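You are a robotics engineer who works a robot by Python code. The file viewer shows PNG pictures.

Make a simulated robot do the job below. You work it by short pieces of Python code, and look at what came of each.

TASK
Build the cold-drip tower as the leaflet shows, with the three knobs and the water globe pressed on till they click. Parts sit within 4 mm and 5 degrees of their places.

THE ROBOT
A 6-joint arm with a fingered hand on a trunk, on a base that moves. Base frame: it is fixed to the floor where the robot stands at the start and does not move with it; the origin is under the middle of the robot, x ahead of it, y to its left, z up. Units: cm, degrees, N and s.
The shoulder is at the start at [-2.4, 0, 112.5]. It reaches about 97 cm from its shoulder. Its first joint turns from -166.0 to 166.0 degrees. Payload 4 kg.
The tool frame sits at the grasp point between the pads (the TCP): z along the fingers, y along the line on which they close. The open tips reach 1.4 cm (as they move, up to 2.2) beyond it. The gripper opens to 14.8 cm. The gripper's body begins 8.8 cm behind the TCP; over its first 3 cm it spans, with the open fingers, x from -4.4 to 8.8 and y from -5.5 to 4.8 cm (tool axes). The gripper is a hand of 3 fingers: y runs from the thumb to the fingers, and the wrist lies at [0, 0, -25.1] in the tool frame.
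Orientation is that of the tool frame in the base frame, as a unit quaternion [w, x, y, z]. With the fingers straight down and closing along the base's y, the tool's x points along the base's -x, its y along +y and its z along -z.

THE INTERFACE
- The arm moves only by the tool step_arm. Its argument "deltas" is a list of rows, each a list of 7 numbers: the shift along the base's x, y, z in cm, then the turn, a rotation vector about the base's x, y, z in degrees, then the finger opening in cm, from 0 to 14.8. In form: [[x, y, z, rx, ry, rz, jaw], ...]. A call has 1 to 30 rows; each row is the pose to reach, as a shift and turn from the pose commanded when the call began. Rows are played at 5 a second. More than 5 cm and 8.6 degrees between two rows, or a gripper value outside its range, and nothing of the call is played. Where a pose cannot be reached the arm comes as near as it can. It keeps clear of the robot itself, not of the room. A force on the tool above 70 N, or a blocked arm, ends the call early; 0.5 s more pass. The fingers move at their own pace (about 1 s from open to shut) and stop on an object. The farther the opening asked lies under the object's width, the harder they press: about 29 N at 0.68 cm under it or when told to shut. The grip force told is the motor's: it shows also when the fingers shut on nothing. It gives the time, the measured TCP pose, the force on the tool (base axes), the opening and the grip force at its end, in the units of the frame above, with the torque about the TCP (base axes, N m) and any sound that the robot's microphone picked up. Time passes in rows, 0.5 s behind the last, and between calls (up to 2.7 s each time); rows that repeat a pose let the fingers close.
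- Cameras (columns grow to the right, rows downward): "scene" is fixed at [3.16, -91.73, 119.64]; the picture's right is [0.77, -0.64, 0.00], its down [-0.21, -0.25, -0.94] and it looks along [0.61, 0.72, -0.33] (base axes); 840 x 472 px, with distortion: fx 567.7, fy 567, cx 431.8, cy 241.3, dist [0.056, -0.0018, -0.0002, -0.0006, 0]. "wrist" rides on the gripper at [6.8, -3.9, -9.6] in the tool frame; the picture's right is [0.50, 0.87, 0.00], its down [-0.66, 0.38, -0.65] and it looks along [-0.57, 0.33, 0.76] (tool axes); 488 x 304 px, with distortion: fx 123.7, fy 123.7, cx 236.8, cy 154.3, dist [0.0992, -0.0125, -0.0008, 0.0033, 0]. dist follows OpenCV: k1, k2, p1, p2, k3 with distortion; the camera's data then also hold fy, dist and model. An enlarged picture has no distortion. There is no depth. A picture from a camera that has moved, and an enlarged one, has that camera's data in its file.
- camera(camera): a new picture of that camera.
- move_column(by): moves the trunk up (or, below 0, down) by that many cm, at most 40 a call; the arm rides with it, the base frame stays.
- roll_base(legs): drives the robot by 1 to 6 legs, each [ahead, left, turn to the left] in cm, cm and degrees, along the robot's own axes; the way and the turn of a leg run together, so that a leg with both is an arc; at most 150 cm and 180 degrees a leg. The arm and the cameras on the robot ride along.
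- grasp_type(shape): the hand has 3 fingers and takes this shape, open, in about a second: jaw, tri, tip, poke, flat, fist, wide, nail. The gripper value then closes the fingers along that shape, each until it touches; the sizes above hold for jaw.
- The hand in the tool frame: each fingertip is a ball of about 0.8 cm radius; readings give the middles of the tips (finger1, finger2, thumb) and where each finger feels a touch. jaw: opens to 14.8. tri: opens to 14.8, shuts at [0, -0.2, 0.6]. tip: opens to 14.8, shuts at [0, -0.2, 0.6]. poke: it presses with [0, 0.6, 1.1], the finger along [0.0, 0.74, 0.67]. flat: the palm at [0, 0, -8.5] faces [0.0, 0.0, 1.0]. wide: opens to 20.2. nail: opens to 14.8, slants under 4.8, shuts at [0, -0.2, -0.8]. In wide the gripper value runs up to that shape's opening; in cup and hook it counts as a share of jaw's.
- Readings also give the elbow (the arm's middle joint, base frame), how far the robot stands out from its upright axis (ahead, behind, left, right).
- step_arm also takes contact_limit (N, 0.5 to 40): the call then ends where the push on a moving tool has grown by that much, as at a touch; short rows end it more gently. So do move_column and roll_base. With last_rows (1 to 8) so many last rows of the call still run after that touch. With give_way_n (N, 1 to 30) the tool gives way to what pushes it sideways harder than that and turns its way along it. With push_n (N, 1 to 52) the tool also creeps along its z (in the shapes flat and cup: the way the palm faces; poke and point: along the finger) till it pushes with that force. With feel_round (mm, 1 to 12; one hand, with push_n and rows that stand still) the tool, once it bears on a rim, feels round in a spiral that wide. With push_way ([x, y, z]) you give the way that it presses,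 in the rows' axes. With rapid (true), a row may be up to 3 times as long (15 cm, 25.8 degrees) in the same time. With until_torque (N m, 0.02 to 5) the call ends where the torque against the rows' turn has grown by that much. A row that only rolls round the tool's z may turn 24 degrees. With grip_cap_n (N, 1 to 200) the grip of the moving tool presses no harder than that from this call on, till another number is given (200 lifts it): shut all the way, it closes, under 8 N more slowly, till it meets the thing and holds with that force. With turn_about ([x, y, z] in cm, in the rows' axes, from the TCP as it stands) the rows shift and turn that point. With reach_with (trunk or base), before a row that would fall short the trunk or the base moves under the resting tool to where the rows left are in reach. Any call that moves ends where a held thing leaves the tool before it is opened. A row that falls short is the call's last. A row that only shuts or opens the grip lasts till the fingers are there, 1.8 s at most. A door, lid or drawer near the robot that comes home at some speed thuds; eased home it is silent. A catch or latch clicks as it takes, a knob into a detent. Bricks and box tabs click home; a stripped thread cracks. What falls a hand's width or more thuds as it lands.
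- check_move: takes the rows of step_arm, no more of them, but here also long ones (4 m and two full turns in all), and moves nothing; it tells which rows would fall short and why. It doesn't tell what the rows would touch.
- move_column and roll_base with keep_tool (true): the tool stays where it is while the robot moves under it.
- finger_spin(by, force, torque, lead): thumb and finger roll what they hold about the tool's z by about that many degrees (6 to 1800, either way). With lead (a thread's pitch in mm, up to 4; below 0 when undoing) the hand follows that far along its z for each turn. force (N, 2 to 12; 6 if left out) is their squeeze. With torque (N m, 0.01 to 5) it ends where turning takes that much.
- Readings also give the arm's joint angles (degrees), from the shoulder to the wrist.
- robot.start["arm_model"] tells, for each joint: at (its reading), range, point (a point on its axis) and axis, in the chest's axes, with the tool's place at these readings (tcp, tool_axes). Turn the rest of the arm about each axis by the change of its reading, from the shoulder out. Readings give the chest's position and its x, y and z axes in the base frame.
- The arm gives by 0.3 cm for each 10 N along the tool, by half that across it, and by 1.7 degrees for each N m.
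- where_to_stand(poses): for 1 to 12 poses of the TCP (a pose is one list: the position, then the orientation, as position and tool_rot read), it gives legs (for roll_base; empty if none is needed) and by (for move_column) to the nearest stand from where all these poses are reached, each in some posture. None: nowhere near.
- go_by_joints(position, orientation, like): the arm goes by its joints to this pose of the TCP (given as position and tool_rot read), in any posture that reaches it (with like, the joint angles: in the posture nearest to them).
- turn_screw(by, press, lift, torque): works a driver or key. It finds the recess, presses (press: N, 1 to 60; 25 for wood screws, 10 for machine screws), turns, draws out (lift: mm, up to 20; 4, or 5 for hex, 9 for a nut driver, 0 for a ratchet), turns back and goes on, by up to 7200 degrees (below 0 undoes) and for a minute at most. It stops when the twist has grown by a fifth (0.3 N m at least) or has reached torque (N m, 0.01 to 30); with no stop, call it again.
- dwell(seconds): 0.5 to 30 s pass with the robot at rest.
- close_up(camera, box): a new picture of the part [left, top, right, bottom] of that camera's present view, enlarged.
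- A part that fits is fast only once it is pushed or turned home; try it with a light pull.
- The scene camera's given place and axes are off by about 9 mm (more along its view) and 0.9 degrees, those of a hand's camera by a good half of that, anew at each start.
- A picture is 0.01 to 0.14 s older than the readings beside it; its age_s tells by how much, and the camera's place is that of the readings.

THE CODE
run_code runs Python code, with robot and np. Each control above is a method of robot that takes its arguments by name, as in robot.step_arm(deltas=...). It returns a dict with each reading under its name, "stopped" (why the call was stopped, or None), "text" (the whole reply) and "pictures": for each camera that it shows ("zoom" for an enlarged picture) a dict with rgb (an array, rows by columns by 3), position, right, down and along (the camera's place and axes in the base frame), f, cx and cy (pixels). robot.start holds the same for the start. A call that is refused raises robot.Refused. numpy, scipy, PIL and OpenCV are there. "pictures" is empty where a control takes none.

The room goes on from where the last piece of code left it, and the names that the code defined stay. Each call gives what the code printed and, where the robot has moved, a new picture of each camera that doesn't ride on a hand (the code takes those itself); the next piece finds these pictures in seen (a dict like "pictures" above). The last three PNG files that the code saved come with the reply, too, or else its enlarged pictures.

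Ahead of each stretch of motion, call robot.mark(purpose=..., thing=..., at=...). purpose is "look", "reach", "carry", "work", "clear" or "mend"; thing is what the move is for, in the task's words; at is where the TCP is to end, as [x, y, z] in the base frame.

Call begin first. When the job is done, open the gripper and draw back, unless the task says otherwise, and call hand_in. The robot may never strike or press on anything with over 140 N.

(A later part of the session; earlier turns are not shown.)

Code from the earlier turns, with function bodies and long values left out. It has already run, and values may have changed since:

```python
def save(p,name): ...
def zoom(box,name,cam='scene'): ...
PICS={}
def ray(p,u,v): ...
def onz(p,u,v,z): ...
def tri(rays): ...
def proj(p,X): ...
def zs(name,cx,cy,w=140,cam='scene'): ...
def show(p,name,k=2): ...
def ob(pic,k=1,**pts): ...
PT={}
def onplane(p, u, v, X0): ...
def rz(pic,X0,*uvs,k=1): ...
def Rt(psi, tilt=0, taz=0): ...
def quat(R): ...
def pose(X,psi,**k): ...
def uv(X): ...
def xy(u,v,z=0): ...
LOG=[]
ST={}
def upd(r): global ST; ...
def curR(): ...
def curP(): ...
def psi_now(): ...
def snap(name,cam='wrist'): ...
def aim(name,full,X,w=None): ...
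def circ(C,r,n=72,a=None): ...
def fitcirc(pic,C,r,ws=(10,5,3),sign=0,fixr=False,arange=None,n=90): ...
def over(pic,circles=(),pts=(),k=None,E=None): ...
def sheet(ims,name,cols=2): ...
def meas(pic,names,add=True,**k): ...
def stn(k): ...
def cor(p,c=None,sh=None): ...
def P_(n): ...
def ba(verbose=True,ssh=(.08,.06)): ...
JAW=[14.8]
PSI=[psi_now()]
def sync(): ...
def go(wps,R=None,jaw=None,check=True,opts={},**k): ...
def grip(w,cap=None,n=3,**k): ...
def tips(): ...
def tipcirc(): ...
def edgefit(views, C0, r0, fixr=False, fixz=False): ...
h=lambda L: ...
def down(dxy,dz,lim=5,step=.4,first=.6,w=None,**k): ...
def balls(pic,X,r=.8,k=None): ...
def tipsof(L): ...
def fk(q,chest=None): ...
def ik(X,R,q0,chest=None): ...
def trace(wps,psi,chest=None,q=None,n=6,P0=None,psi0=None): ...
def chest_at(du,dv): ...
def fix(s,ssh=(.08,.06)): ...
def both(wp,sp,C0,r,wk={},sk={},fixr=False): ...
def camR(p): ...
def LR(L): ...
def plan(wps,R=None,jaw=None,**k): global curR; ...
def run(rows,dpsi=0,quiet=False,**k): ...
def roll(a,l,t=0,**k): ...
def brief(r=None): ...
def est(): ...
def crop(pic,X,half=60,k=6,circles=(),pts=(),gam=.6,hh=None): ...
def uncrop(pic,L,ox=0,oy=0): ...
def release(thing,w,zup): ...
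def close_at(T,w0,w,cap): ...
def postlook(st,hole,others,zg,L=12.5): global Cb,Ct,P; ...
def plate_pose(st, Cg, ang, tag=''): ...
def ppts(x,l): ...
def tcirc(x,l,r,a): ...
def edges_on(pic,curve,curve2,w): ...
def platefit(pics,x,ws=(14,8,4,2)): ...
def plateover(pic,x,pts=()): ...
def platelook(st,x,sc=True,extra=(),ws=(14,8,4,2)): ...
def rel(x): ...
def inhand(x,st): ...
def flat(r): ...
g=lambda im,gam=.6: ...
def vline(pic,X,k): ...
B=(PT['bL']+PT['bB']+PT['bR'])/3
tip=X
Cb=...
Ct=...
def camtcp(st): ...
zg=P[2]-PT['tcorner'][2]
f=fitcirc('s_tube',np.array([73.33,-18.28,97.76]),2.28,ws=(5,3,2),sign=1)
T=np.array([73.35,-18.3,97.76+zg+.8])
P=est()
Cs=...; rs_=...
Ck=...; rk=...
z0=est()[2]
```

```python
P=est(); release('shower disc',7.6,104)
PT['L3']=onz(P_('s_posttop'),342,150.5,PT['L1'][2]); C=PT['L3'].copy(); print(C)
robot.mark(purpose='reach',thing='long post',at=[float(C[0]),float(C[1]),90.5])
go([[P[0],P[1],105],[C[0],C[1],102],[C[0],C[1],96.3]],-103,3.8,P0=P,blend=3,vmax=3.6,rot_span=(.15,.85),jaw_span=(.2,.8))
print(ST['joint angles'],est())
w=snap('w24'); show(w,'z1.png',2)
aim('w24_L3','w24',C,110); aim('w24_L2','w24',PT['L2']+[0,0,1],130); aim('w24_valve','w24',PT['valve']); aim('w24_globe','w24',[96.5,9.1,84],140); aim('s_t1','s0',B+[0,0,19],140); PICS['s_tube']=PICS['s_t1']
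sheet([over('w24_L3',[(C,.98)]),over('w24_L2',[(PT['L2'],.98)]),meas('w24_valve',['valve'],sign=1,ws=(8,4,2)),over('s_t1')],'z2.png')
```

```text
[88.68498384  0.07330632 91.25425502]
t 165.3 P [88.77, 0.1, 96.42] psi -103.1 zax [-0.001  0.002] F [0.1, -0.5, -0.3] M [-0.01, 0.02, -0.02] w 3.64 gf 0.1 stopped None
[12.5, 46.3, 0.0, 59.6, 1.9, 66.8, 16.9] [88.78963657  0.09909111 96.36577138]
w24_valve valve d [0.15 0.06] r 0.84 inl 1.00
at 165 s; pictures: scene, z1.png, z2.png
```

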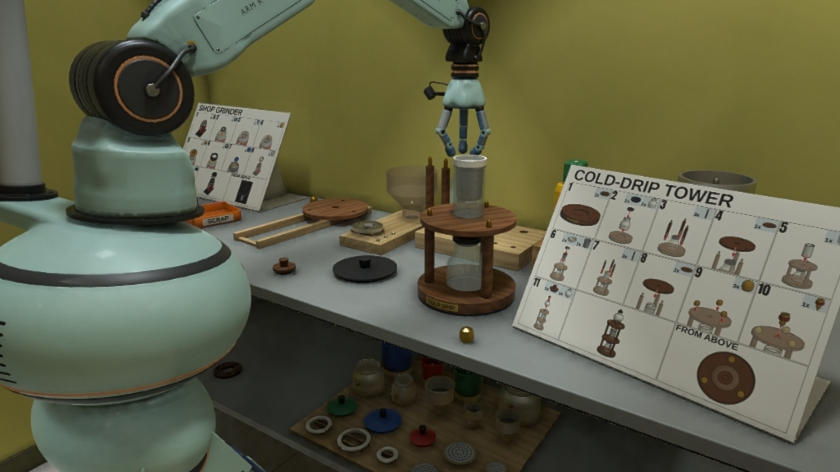

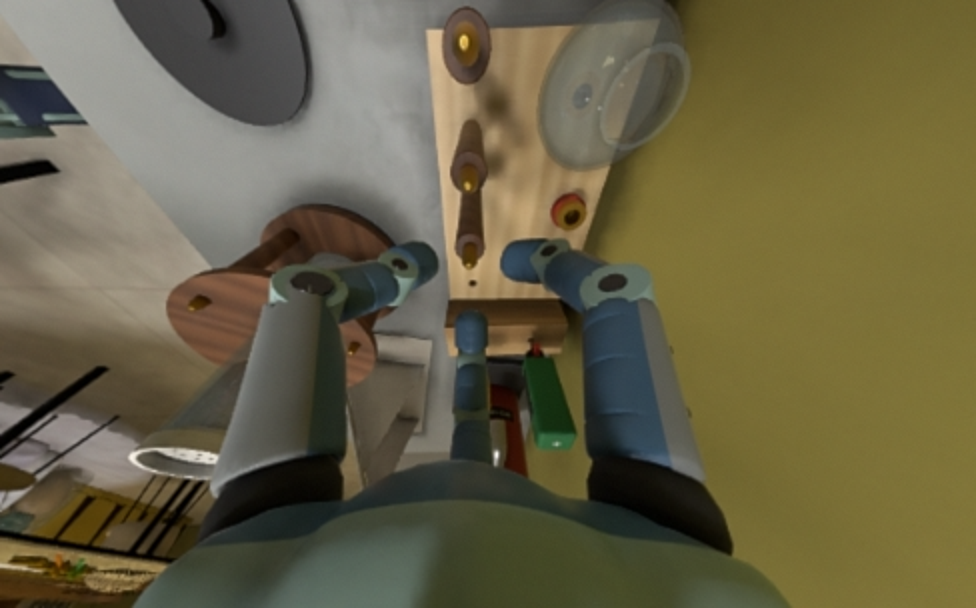

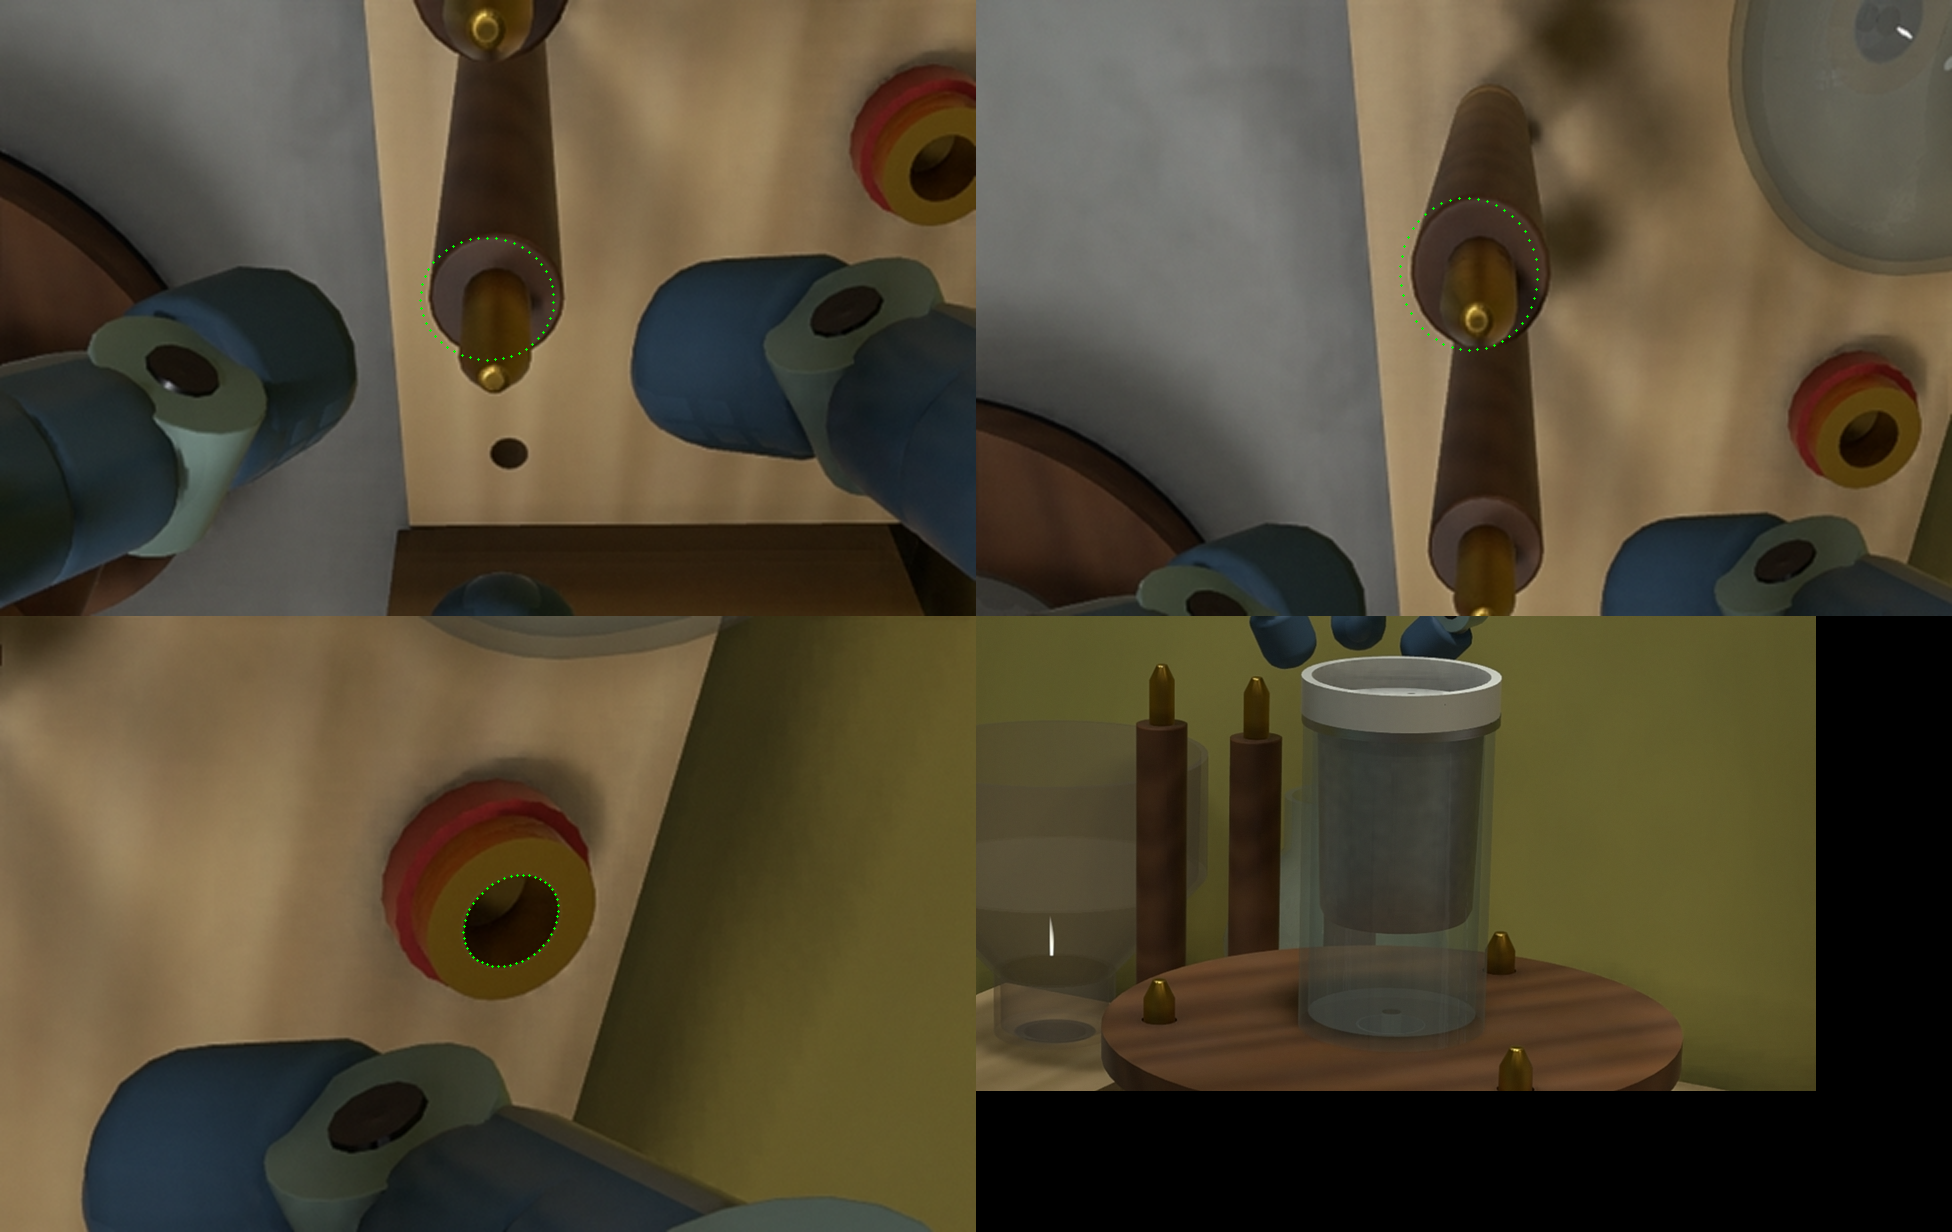

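```python
f=fitcirc('w24_L3',C+[.13,.05,0],.99,ws=(4,2),arange=(10,200),fixr=True); d=f['C']-camtcp('w24'); print(f['C'],f['inl'],d,camtcp('w24'))
P=est(); T=np.array([P[0]+d[0],P[1]+d[1],90.5]); print(T)
go([T],-103,3.4,P0=P,vmax=2)
close_at(T,3.0,.8,12)
P=est(); zg=P[2]-PT['rackTL'][2]-.15; print(zg)
PIN2={n:np.array([PT[n][0],PT[n][1],88.03]) for n in ['bL','bB','bR']}
H=PIN2['bB']
robot.mark(purpose='carry',thing='long post',at=[float(H[0]),float(H[1]),float(H[2]+zg)])
go([[P[0],P[1],P[2]+7],[84.5,-8,106.5],[H[0],H[1],106.5],[H[0],H[1],H[2]+zg+2.1]],-103,blend=3,P0=P,vmax=3.0,acc=.7)
def longlook(st,n):
    global P,Cb,Ct,tip
    H=PIN2[n]; w=snap(st); P=est()
    aim(st+'_top',st,P-[0,0,1]); aim(st+'_bot',st,H+[0,0,2]); aim('s_t1','s0',H+[0,0,3]); aim('s_t2','s0',P)
    Fb=np.array([P[0],P[1],P[2]-zg])
    sheet([crop(st+'_bot',H+[0,0,1.5],60,6,[(H,.55),(Fb,1)]),crop('s_t1',H+[0,0,1.5],60,6,[(H,.55),(Fb,1)]),crop(st+'_top',Fb+[0,0,15.48],90,4,[(Fb+[0,0,15.48],.99)]),crop('s_t2',Fb+[0,0,15.48],60,6,[(Fb+[0,0,15.48],.99)])],'z1.png')
    return Fb
Fb=longlook('w25','bB')
```

```text
[88.80511608  0.10801158 91.25425502] 0.8333333333333334 [-0.10984565 -0.12686778 -5.04139617] [88.91496173  0.23487937 96.29565119]
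[88.67979092 -0.02777668 90.5       ]
t 167.0 P [88.53, -0.1, 90.36] psi -103.1 zax [-0.001  0.002] F [0.1, -0.4, 0.0] M [-0.01, -0.01, 0.01] w 3.41 gf 0.1 stopped None
trim [0.09 0.02 0.08]
t 168.3 P [88.58, -0.11, 90.56] psi -103.1 zax [-0.001  0.002] F [-0.4, 0.7, -0.1] M [0.02, 0.01, 0.01] w 2.15 gf 12.3 stopped None
   mean force : [0.09, -0.41, 0.02]
   touch : [[0.75, 0.46, 0.37], [-0.84, 0.46, 0.36], [-0.13, -1.17, 0.4]]
[[1.36, 0.73, 0.36], [-1.34, 0.71, 0.38], [-0.02, -1.63, 0.41]] (array([ 0.02, -0.07]), 1.56, array([0.36, 0.38, 0.41])) [88.63 -0.05 90.54]
14.612138616355315
t 172.3 P [80.23, -16.22, 104.82] psi -103.1 zax [-0.001  0.002] F [-0.1, -0.1, -1.1] M [-0.01, 0.0, -0.01] w 2.15 gf 12.1 stopped None
   touch : [[0.79, 0.39, 0.37], [-0.96, 0.4, 0.4], [-0.12, -1.06, 0.36]]
at 172 s; pictures: scene, z1.png
```

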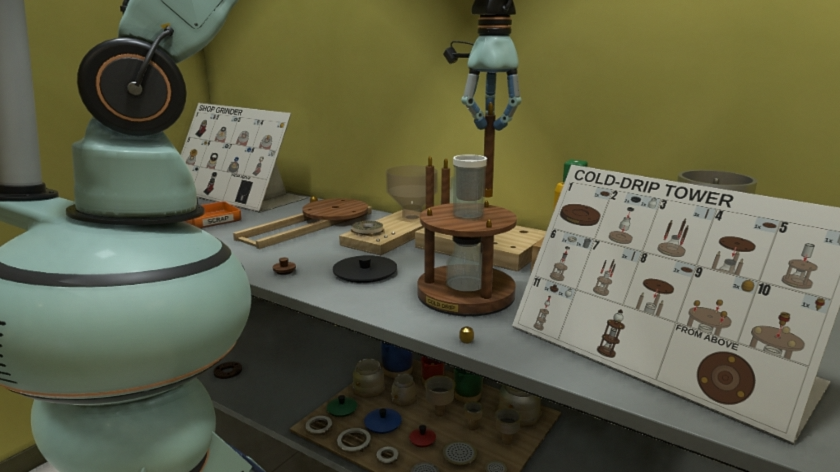

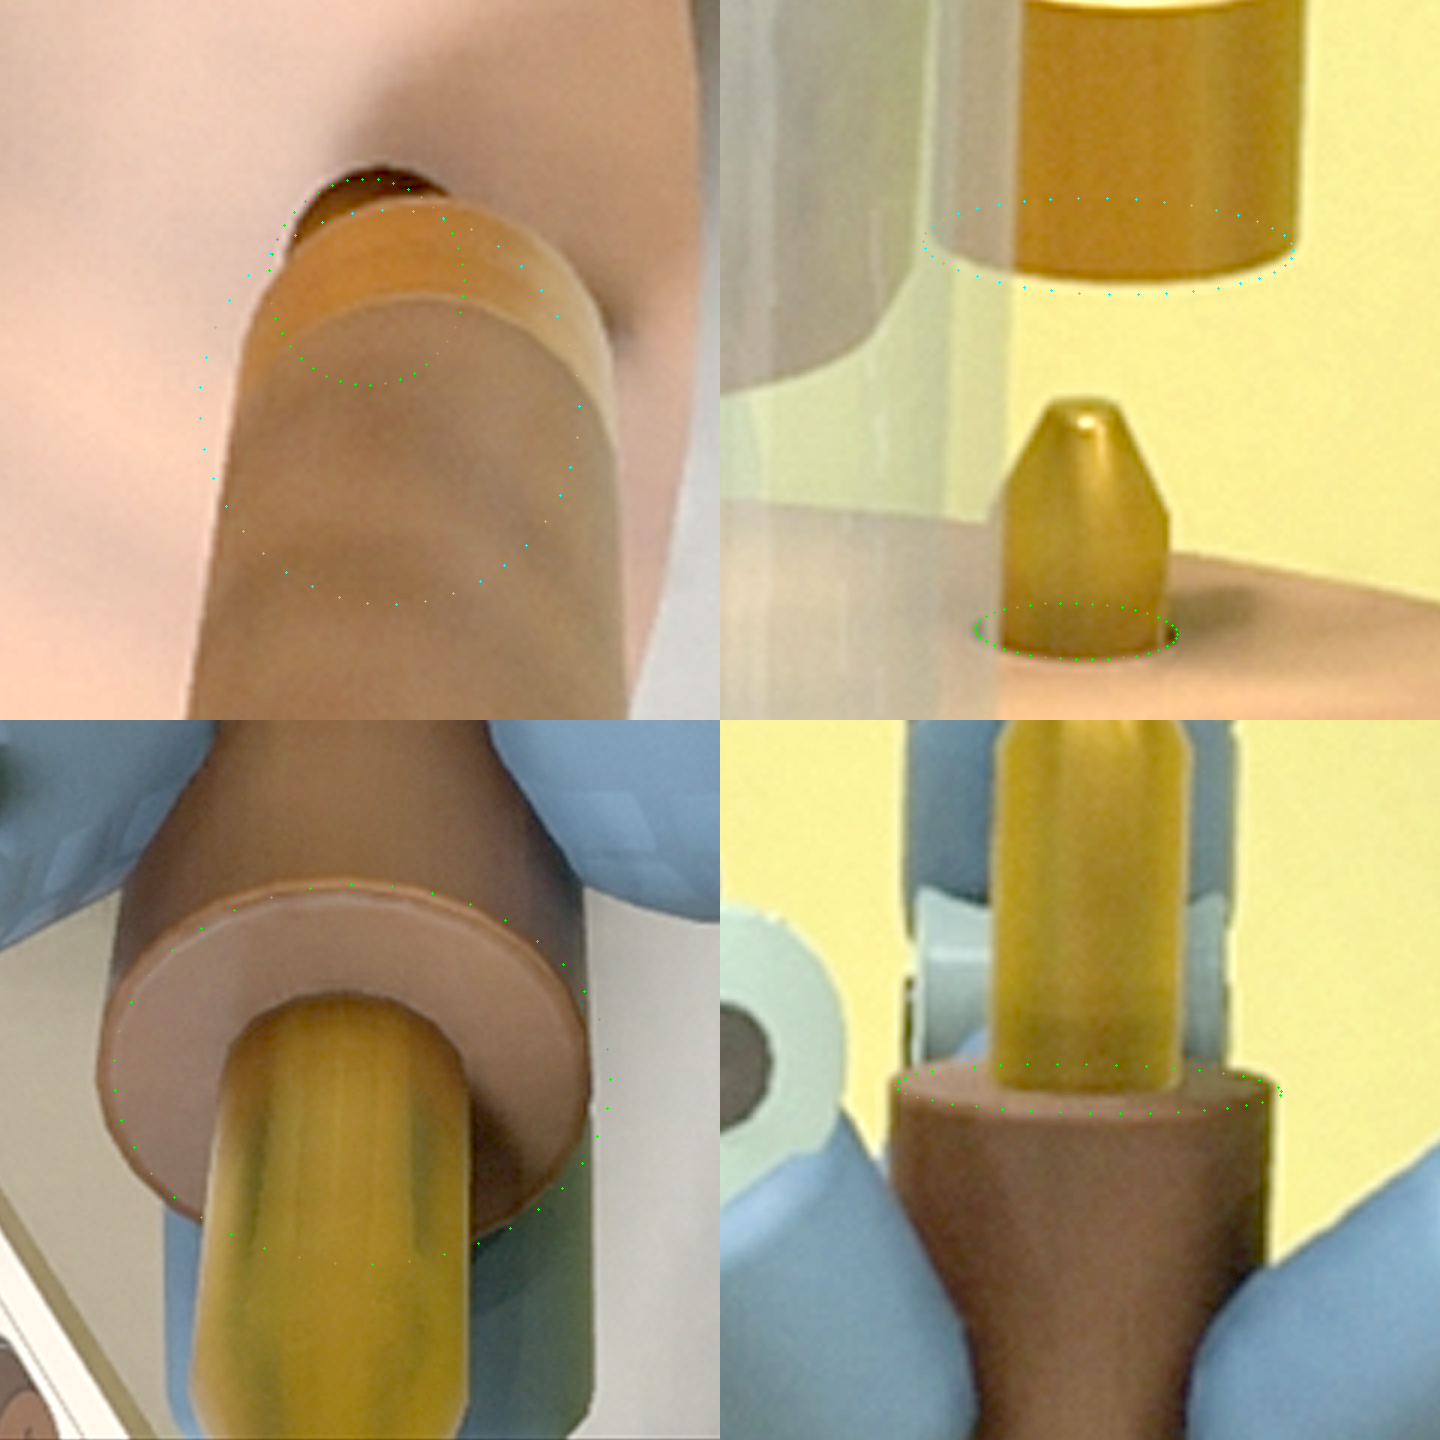

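```python
def longfit(st,n,Fb,dF=(0,0,0),dH=(0,0,0)):
    global Cb,Ct
    H=PIN2[n]; caz=psi_now()+210
    Ch,_=both(st+'_bot','s_t1',H+dH,.55,dict(ws=(4,2),sign=1,arange=(caz-25,caz+55),fixr=True),dict(ws=(3,2),arange=(150,300),fixr=True),fixr=True)
    Cb,_=both(st+'_bot','s_t1',Fb+dF,1.0,dict(ws=(6,3,2),sign=1,arange=(caz-85,caz+85),fixr=True),dict(ws=(6,3,2),arange=(140,315),fixr=True),fixr=True)
    Ct,_=both(st+'_top','s_t2',Fb+[0,0,15.48],.99,dict(ws=(10,5,3),arange=(caz-125,caz+125)),dict(ws=(4,2),arange=(-40,140),fixr=True))
    print('err',(Ch-Cb).round(2),'axis',((Ct-Cb)/np.linalg.norm(Ct-Cb)).round(4),np.linalg.norm(Ct-Cb).round(2))
    sheet([crop(st+'_bot',H+[0,0,1.5],60,6,[(Ch,.55),(Cb,1)]),crop('s_t1',H+[0,0,1.5],60,6,[(Ch,.55),(Cb,1),(Ch+[0,0,1.27],.19)])],'z1.png')
    return Ch-Cb
err=longfit('w25','bB',Fb,(.15,.08,.05))
```

```text
fit [ 80.245 -16.118  87.983] 0.55 0.19 inl 1.00 1.00 [ 80.24 -16.11] [ 80.13 -16.23]
  fit [ 80.458 -16.109  90.191] 1.0 0.29 inl 0.46 0.99 [ 80.47 -16.11] [ 80.36 -16.17]
  fit [ 80.235 -16.147 105.699] 0.992 0.39 inl 0.88 0.60 [ 80.24 -16.18] [ 80.51 -15.95]
err [-0.21 -0.01 -2.21] axis [-0.0144 -0.0025  0.9999] 15.51
at 172 s; pictures: z1.png
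```

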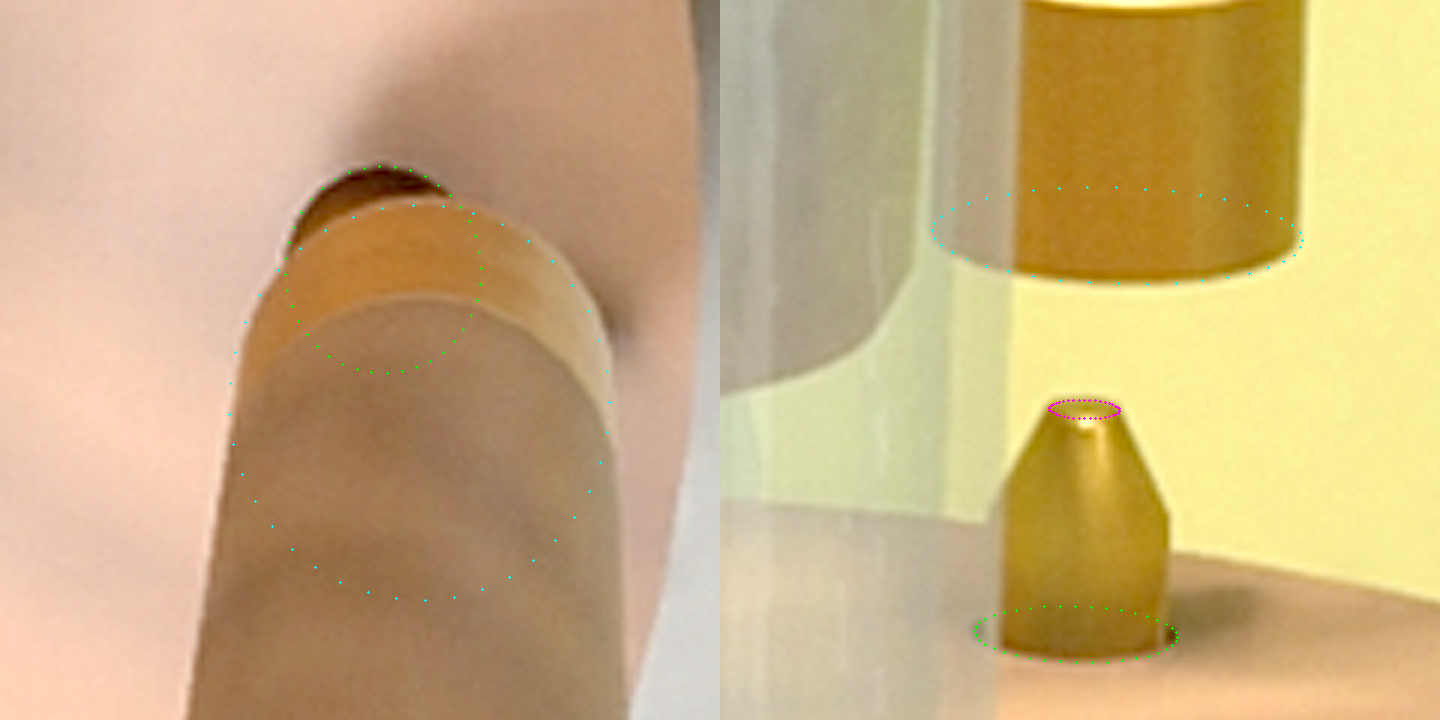

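```python
z0=est()[2]
down([-.14,0],2.6,lim=4,first=.45,step=.36)
print('sank',z0-est()[2],est())
aim('s_t1','s0',H+[0,0,8],200); save(PICS['s_t1'],'z1.png')
```

```text
t 174.6 P [80.08, -16.28, 102.57] psi -103.1 zax [0. 0.] F [0.1, -0.2, 0.2] M [-0.01, -0.01, 0.04] w 2.15 gf 12.4 stopped stopped in row 8: the force on the tool changed by as much as was asked; the commanded pose now lies on the row's line, as far along as the tool got
   touch : [[0.8, 0.38, 0.46], [-0.88, 0.35, 0.42], [0.05, -1.06, 0.34]]
sank 2.158360329982173 [ 80.2194434  -16.27429374 102.62516841]
at 175 s; pictures: scene, z1.png
```

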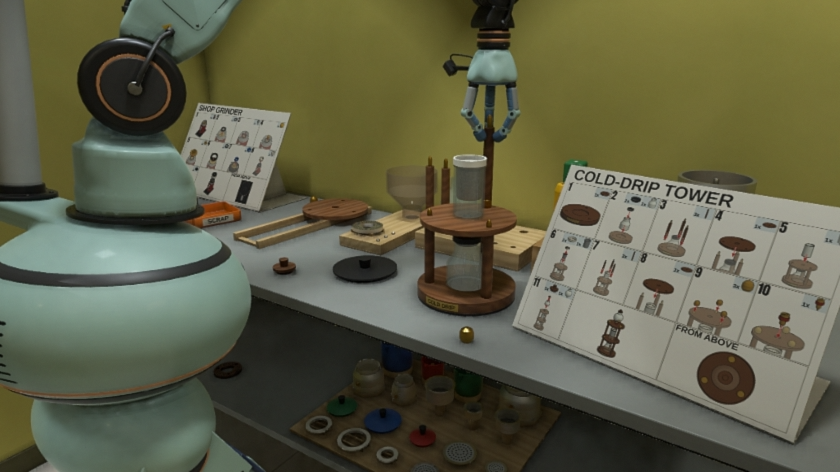

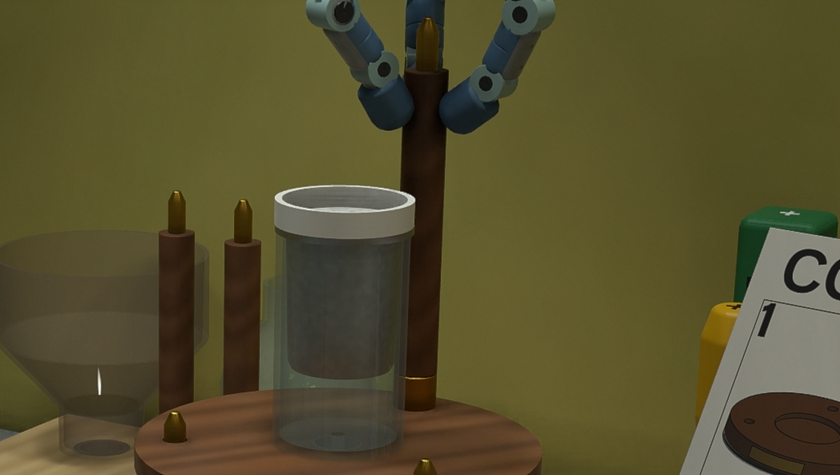

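```python
P=est(); release('long post',3.9,109)
C=PT['L2'].copy(); T=np.array([C[0],C[1]-.04,90.5])
robot.mark(purpose='reach',thing='long post',at=T.tolist())
go([[P[0],P[1],110.5],[83.5,-6,109],[T[0],T[1],102],T],-103,3.5,blend=2.5,P0=P,vmax=3.4,acc=.9)
close_at(T,3.0,.8,12)
aim('s_t1','s0',B+[0,0,24],220); save(PICS['s_t1'],'z1.png')
```

```text
t 180.0 P [87.39, 4.18, 90.45] psi -103.1 zax [-0.001  0.002] F [0.0, -0.6, -0.1] M [-0.02, -0.02, 0.03] w 3.56 gf 0.0 stopped None
trim [-0.06 -0.01  0.03]
t 181.8 P [87.39, 4.18, 90.44] psi -103.1 zax [-0.001  0.002] F [0.7, -0.3, 0.1] M [0.0, -0.01, 0.01] w 1.97 gf 11.9 stopped None
   mean force : [0.36, 0.15, -0.18]
   touch : [[0.79, 0.58, 0.51], [-0.94, 0.43, 0.51], [-0.04, -1.0, 0.52]]
[[1.33, 0.69, 0.51], [-1.32, 0.69, 0.43], [-0.03, -1.58, 0.47]] (array([ 0.01, -0.06]), 1.52, array([0.51, 0.43, 0.47])) [87.48  4.16 90.46]
at 182 s; pictures: scene, z1.png
```

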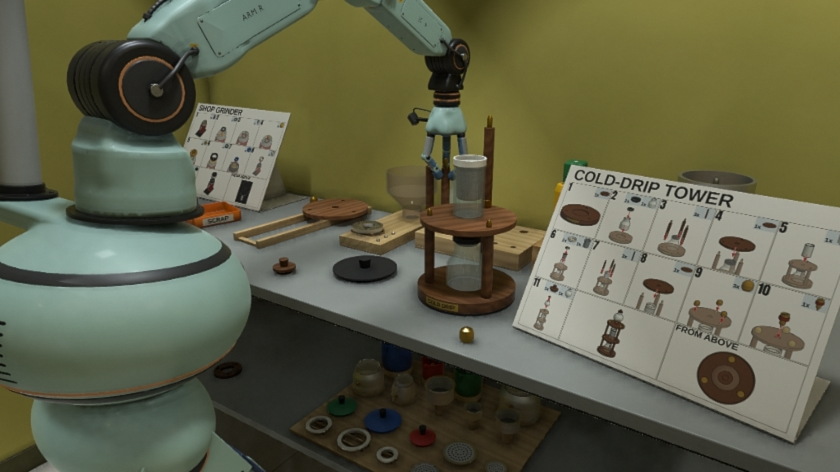

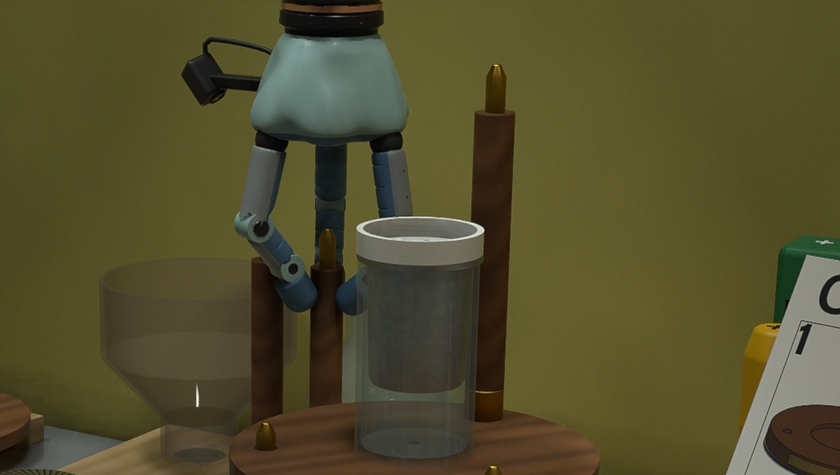

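```python
print(est(), JAW, ST)
print(PIN2)
print({k:np.round(v,2) for k,v in PT.items()})
```

```text
[87.47546428  4.15855039 90.46122137] [0.8] {'stopped': None, 'text': "t: 181.8\nposition: [87.39, 4.18, 90.44]\ntool_rot: [-0.001, 0.783, 0.622, 0.0]\ncontact_force: [0.7, -0.3, 0.1]\nmean force: [0.36, 0.15, -0.18]\nmoment: [0.0, -0.01, 0.01]\ngrip_width: 1.97\ngrasp_force: 11.9\nshape: wide\nfingertips: [[1.33, 0.69, 0.51], [-1.32, 0.69, 0.43], [-0.03, -1.58, 0.47]]\ntouch: [[0.79, 0.58, 0.51], [-0.94, 0.43, 0.51], [-0.04, -1.0, 0.52]]\njoint angles: [8.6, 48.8, 0.0, 64.7, 1.5, 59.0, 20.8]\nelbow: [56.19, -0.18, 130.18]\njoints allow a turn about the tool's z of: [150.0, -190.0]\ntrunk travel left (down, up): [-27.5, 4.2]\nrobot x, y, heading: [25.83, -4.96, 17.2]\nstands out: [67.2, 27.8, 34.2, 26.0]\nchest position: [20.41, -6.49, 112.95]\nchest axes: [[0.9476, 0.2907, -0.1323], [-0.2933, 0.956, 0.0], [0.1265, 0.0388, 0.9912]]", 't': 181.8, 'position': [87.39, 4.18, 90.44], 'tool_rot': [-0.001, 0.783, 0.622, 0.0], 'contact_force': [0.7, -0.3, 0.1], 'mean force': [0.36, 0.15, -0.18], 'moment': [0.0, -0.01, 0.01], 'grip_width': 1.97, 'grasp_force': 11.9, 'shape': 'wide', 'fingertips': [[1.33, 0.69, 0.51], [-1.32, 0.69, 0.43], [-0.03, -1.58, 0.47]], 'touch': [[0.79, 0.58, 0.51], [-0.94, 0.43, 0.51], [-0.04, -1.0, 0.52]], 'joint angles': [8.6, 48.8, 0.0, 64.7, 1.5, 59.0, 20.8], 'elbow': [56.19, -0.18, 130.18], "joints allow a turn about the tool's z of": [150.0, -190.0], 'trunk travel left (down, up)': [-27.5, 4.2], 'robot x, y, heading': [25.83, -4.96, 17.2], 'stands out': [67.2, 27.8, 34.2, 26.0], 'chest position': [20.41, -6.49, 112.95], 'chest axes': [[0.9476, 0.2907, -0.1323], [-0.2933, 0.956, 0.0], [0.1265, 0.0388, 0.9912]], 'pictures': {}}
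{'bL': array([ 68.02638328, -13.34813576,  88.03      ]), 'bB': array([ 80.16987995, -16.19391127,  88.03      ]), 'bR': array([ 71.6432335 , -25.29474202,  88.03      ])}
{'L1': array([86.2 ,  8.3 , 91.25]), 'L2': array([87.42,  4.19, 91.26]), 'bB': array([ 80.17, -16.19,  74.51]), 'bL': array([ 68.03, -13.35,  74.51]), 'bR': array([ 71.64, -25.29,  74.52]), 'basket': array([46.72, 23.62, 78.13]), 'blid': array([64.77,  4.3 , 74.88]), 'blue': array([27.89, 85.25, 73.83]), 'brown': array([34.78, 72.42, 76.42]), 'carafe': array([60.87, 19.23, 81.26]), 'collar': array([ 56.07, -12.29,  73.57]), 'knobA': array([ 61.05, -31.37,  74.36]), 'knobC': array([81.59, 56.93, 74.36]), 'leaf': array([ 70.58, -34.12,  72.95]), 'lid': array([51.38, 14.95, 74.85]), 'p1': array([60.82, 38.25, 74.79]), 'p1a': array([53.99, 40.5 , 74.79]), 'p1b': array([66.18, 43.04, 74.78]), 'p1c': array([62.29, 31.2 , 74.79]), 'p2': array([80.39, 42.31, 74.78]), 'p2a': array([73.55, 44.57, 74.78]), 'p2b': array([85.73, 47.07, 74.78]), 'p2c': array([81.86, 35.26, 74.79]), 'rackBL': array([82.29,  9.09, 71.8 ]), 'rackTL': array([82.3 ,  9.1 , 75.77]), 'tcorner': array([20.19, 90.46, 71.79]), 'L1t': array([86.2 ,  8.29, 93.53]), 'L3': array([88.68,  0.07, 91.25]), 'S1': array([89.98, -4.13, 88.2 ]), 'S2': array([91.22, -8.58, 88.26]), 'S2t': array([91.25, -8.54, 90.55]), 'S3': array([ 92.54, -12.87,  88.24]), 'S3t': array([ 92.54, -12.87,  90.56]), 'knobB': array([41.25, 42.71, 74.37]), 'strainer': array([38.53, 49.69, 73.68]), 'yellow': array([37.51, 56.84, 74.44]), 'car3': array([ 73.39, -18.03,  85.25]), 'cyl': array([102.37,  -7.28,  85.27]), 'valve': array([100.08,   0.39,  78.56])}
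at 182 s; pictures: none, as the robot has not moved
```

```python
for l in LOG[-10:]:
    print(l['t'],l['position'],l['grip_width'],l['contact_force'],l['stopped'])
print(PSI, globals().get('zg'))
p=snap('s_now','scene'); show(p,'a.png',2)
```

```text
160.7 [73.27, -18.18, 98.95] 5.59 [0.3, -0.1, 1.0] stopped in row 8: the force on the tool changed by as much as was asked; the commanded pose now lies on the row's line, as far along as the tool got
161.9 [73.29, -18.18, 98.93] 7.57 [-0.2, 0.3, 0.0] None
165.3 [88.77, 0.1, 96.42] 3.64 [0.1, -0.5, -0.3] None
167.0 [88.53, -0.1, 90.36] 3.41 [0.1, -0.4, 0.0] None
168.3 [88.58, -0.11, 90.56] 2.15 [-0.4, 0.7, -0.1] None
172.3 [80.23, -16.22, 104.82] 2.15 [-0.1, -0.1, -1.1] None
174.6 [80.08, -16.28, 102.57] 2.15 [0.1, -0.2, 0.2] stopped in row 8: the force on the tool changed by as much as was asked; the commanded pose now lies on the row's line, as far along as the tool got
175.8 [80.08, -16.29, 102.54] 3.84 [0.3, 0.0, 0.7] None
180.0 [87.39, 4.18, 90.45] 3.56 [0.0, -0.6, -0.1] None
181.8 [87.39, 4.18, 90.44] 1.97 [0.7, -0.3, 0.1] None
[np.float64(-103.07405005645006)] 14.612138616355315
at 182 s; pictures: a.png
```

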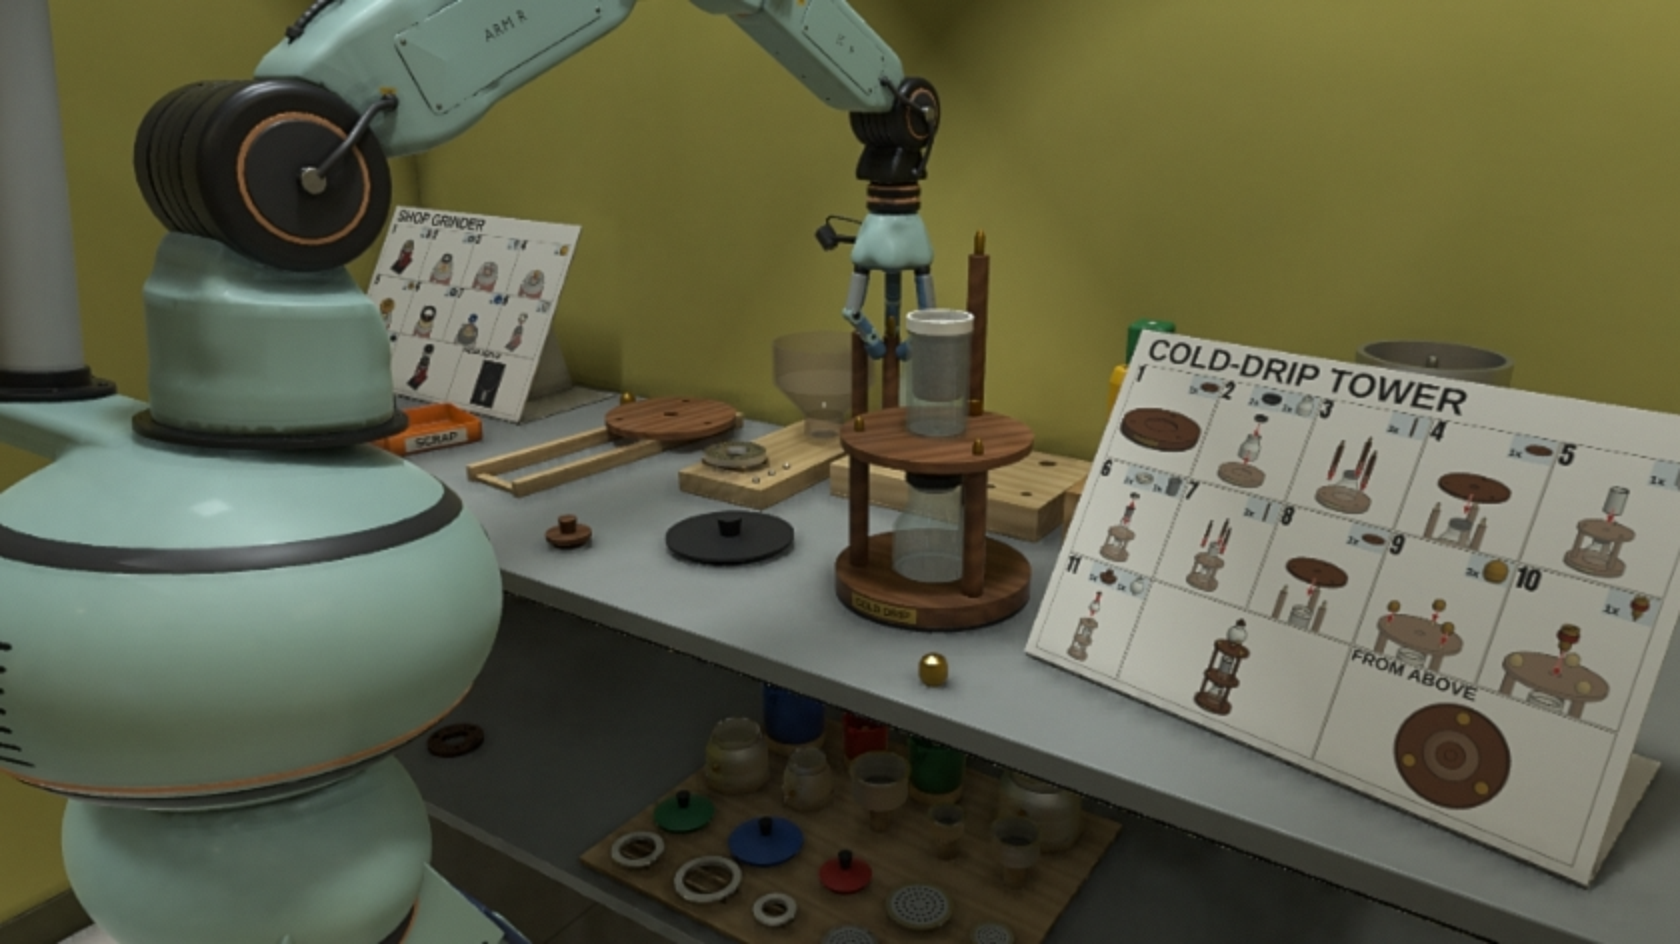

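```python
P=est(); zg=P[2]-PT['rackTL'][2]-.15; H=PIN2['bR']; T=np.array([H[0],H[1],H[2]+zg+2.1])
robot.mark(purpose='carry',thing='long post',at=[float(a) for a in T])
wps=[P+[0,0,8],[87.3,-5,108.5],[87,-14,108.5],[81,-24.5,108.5],[H[0],H[1],108.5],T]
rows,_=plan(wps,-103,P0=P,blend=4); print(len(rows))
go(wps,-103,P0=P,blend=4)
Fb=longlook('w26','bR')
```

```text
19
t 185.9 P [71.39, -25.5, 104.6] psi -103.1 zax [-0.001  0.002] F [-0.4, -0.1, -0.2] M [0.0, 0.01, -0.03] w 1.93 gf 11.4 stopped None
   touch : [[0.84, 0.48, 0.47], [-0.89, 0.38, 0.58], [0.04, -1.03, 0.46]]
at 186 s; pictures: scene, z1.png
```

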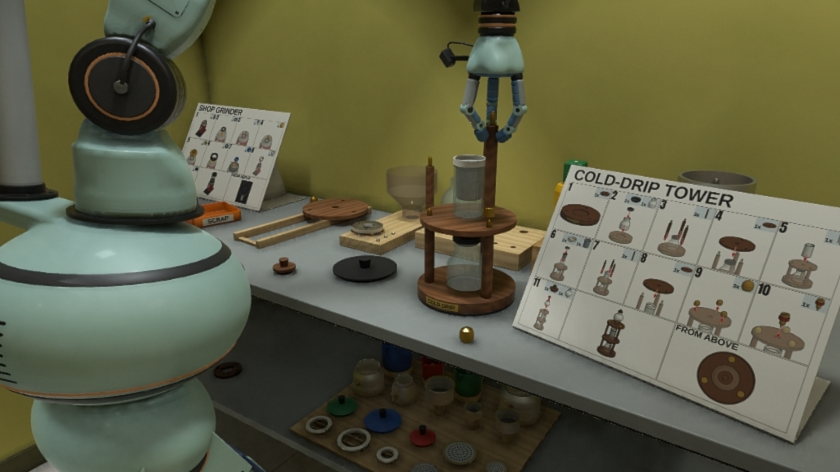

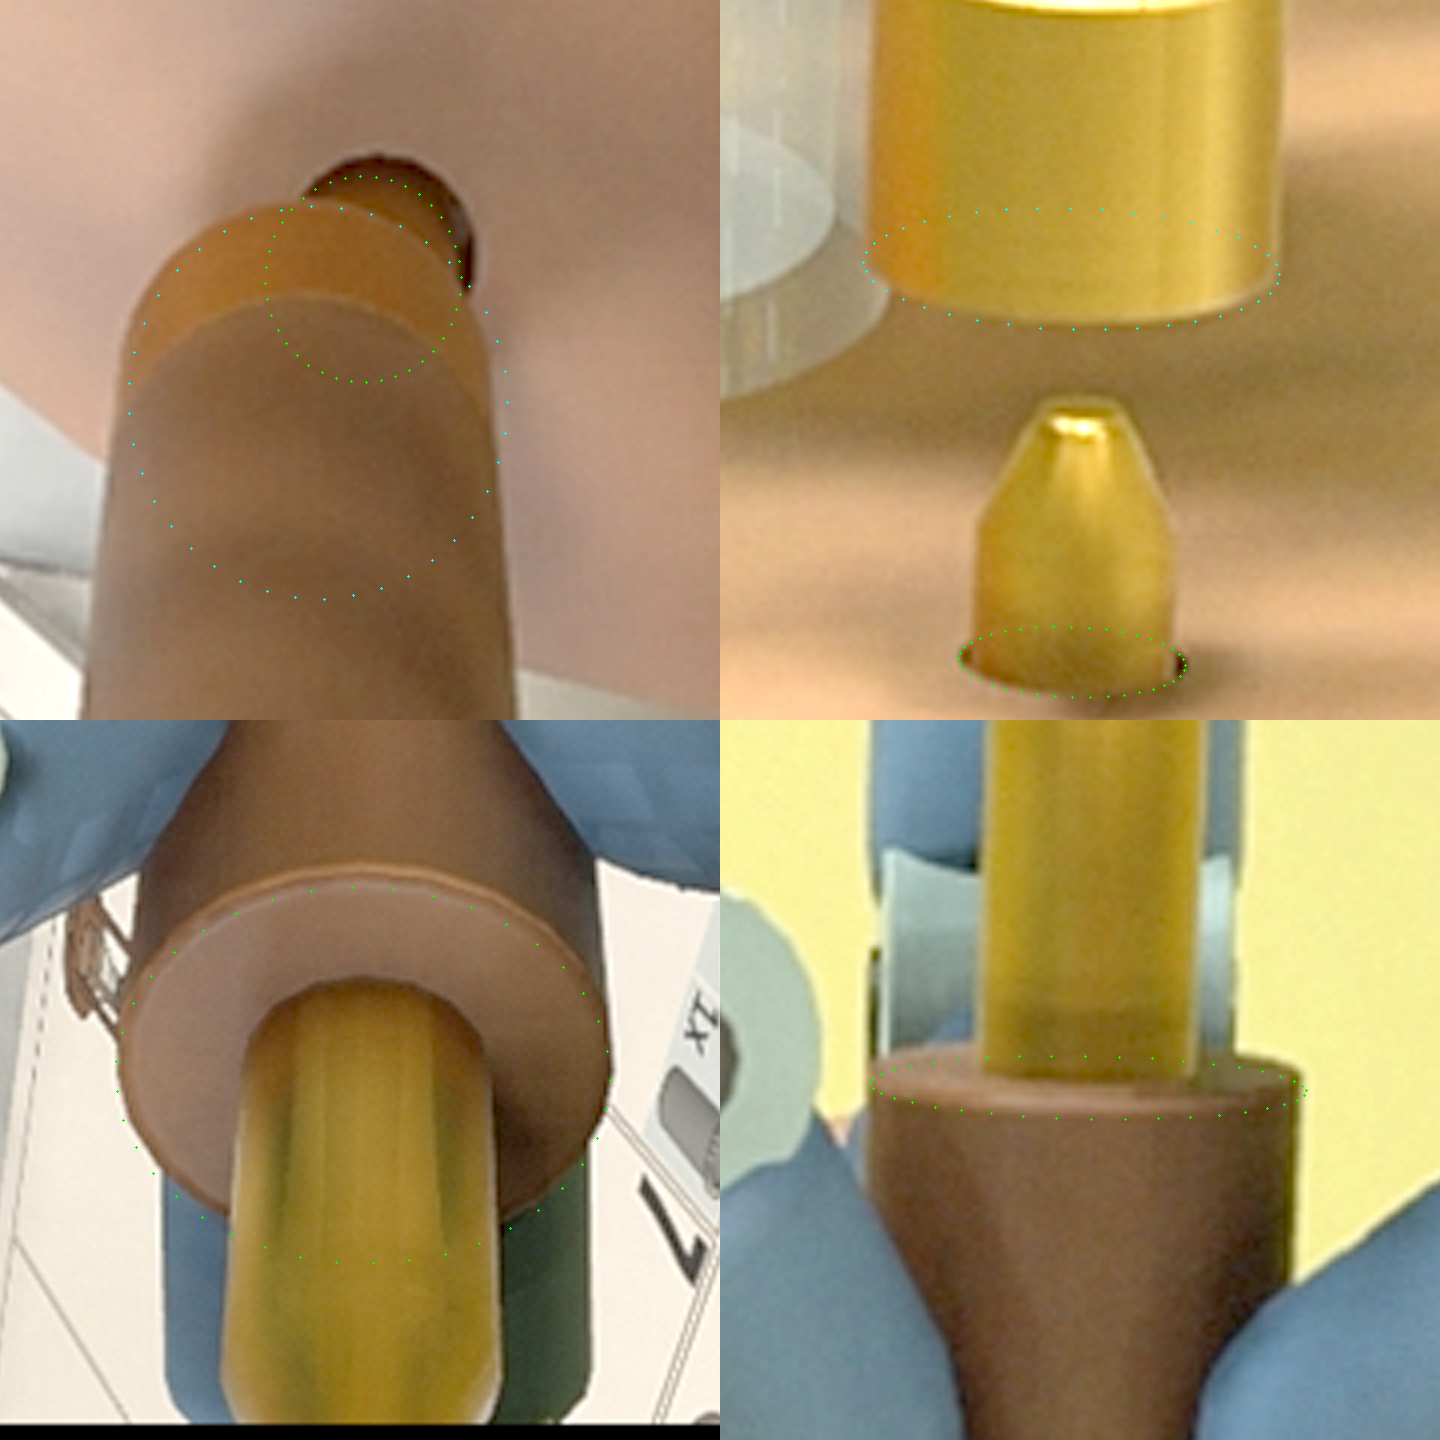

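```python
err=longfit('w26','bR',Fb,dH=(0.03,0.12,0)); print(P,camtcp('w26'))
```

```text
fit [ 71.698 -25.17   88.011] 0.55 0.23 inl 1.00 0.87 [ 71.69 -25.16] [ 71.67 -25.23]
  fit [ 71.356 -25.395  90.153] 1.0 0.45 inl 0.64 1.00 [ 71.35 -25.39] [ 71.52 -25.31]
  fit [ 71.394 -25.244 105.648] 0.994 0.44 inl 0.78 0.54 [ 71.4  -25.29] [ 71.8  -24.99]
err [ 0.34  0.22 -2.14] axis [0.0025 0.0097 0.9999] 15.5
[ 71.42570795 -25.39556796 104.63983316] [ 71.51496173 -25.20512063 104.64565119]
at 186 s; pictures: z1.png
```

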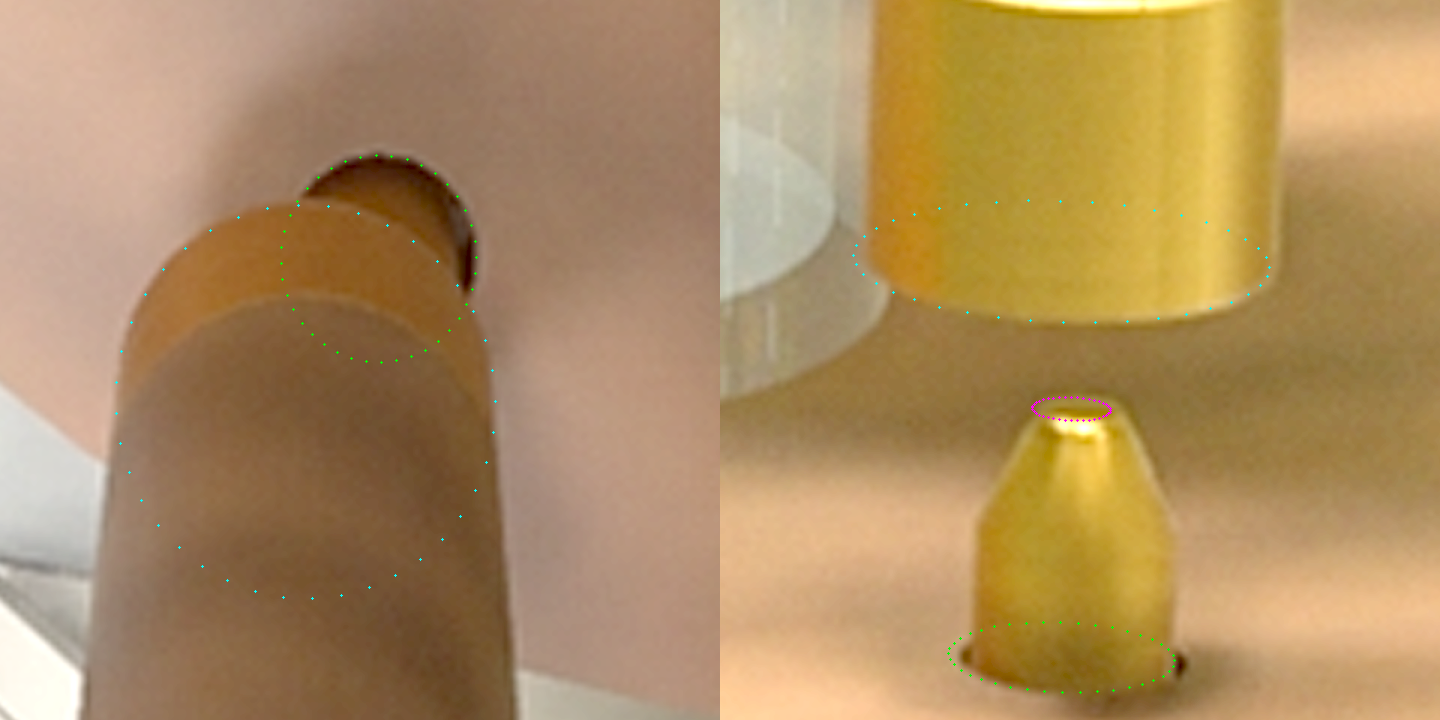

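```python
r=down([.27,.22],2.6,lim=4,first=.45,step=.36); P1=est(); print(P1,P1-P)
aim('s_t1','s0',H+[0,0,1.5]); sheet([crop('s_t1',H+[0,0,1],60,6,[(H,1)])],'z1.png')
```

```text
t 188.1 P [71.61, -25.01, 102.61] psi -103.1 zax [-0.001  0.002] F [-0.6, 0.3, -0.4] M [-0.01, 0.03, 0.02] w 2.01 gf 11.8 stopped stopped in row 8: the force on the tool changed by as much as was asked; the commanded pose now lies on the row's line, as far along as the tool got
   touch : [[0.79, 0.45, 0.43], [-0.95, 0.4, 0.5], [-0.02, -0.96, 0.42]]
[ 71.68887318 -25.09190473 102.5731397 ] [ 0.26316523  0.30366323 -2.06669346]
at 188 s; pictures: scene, z1.png
```

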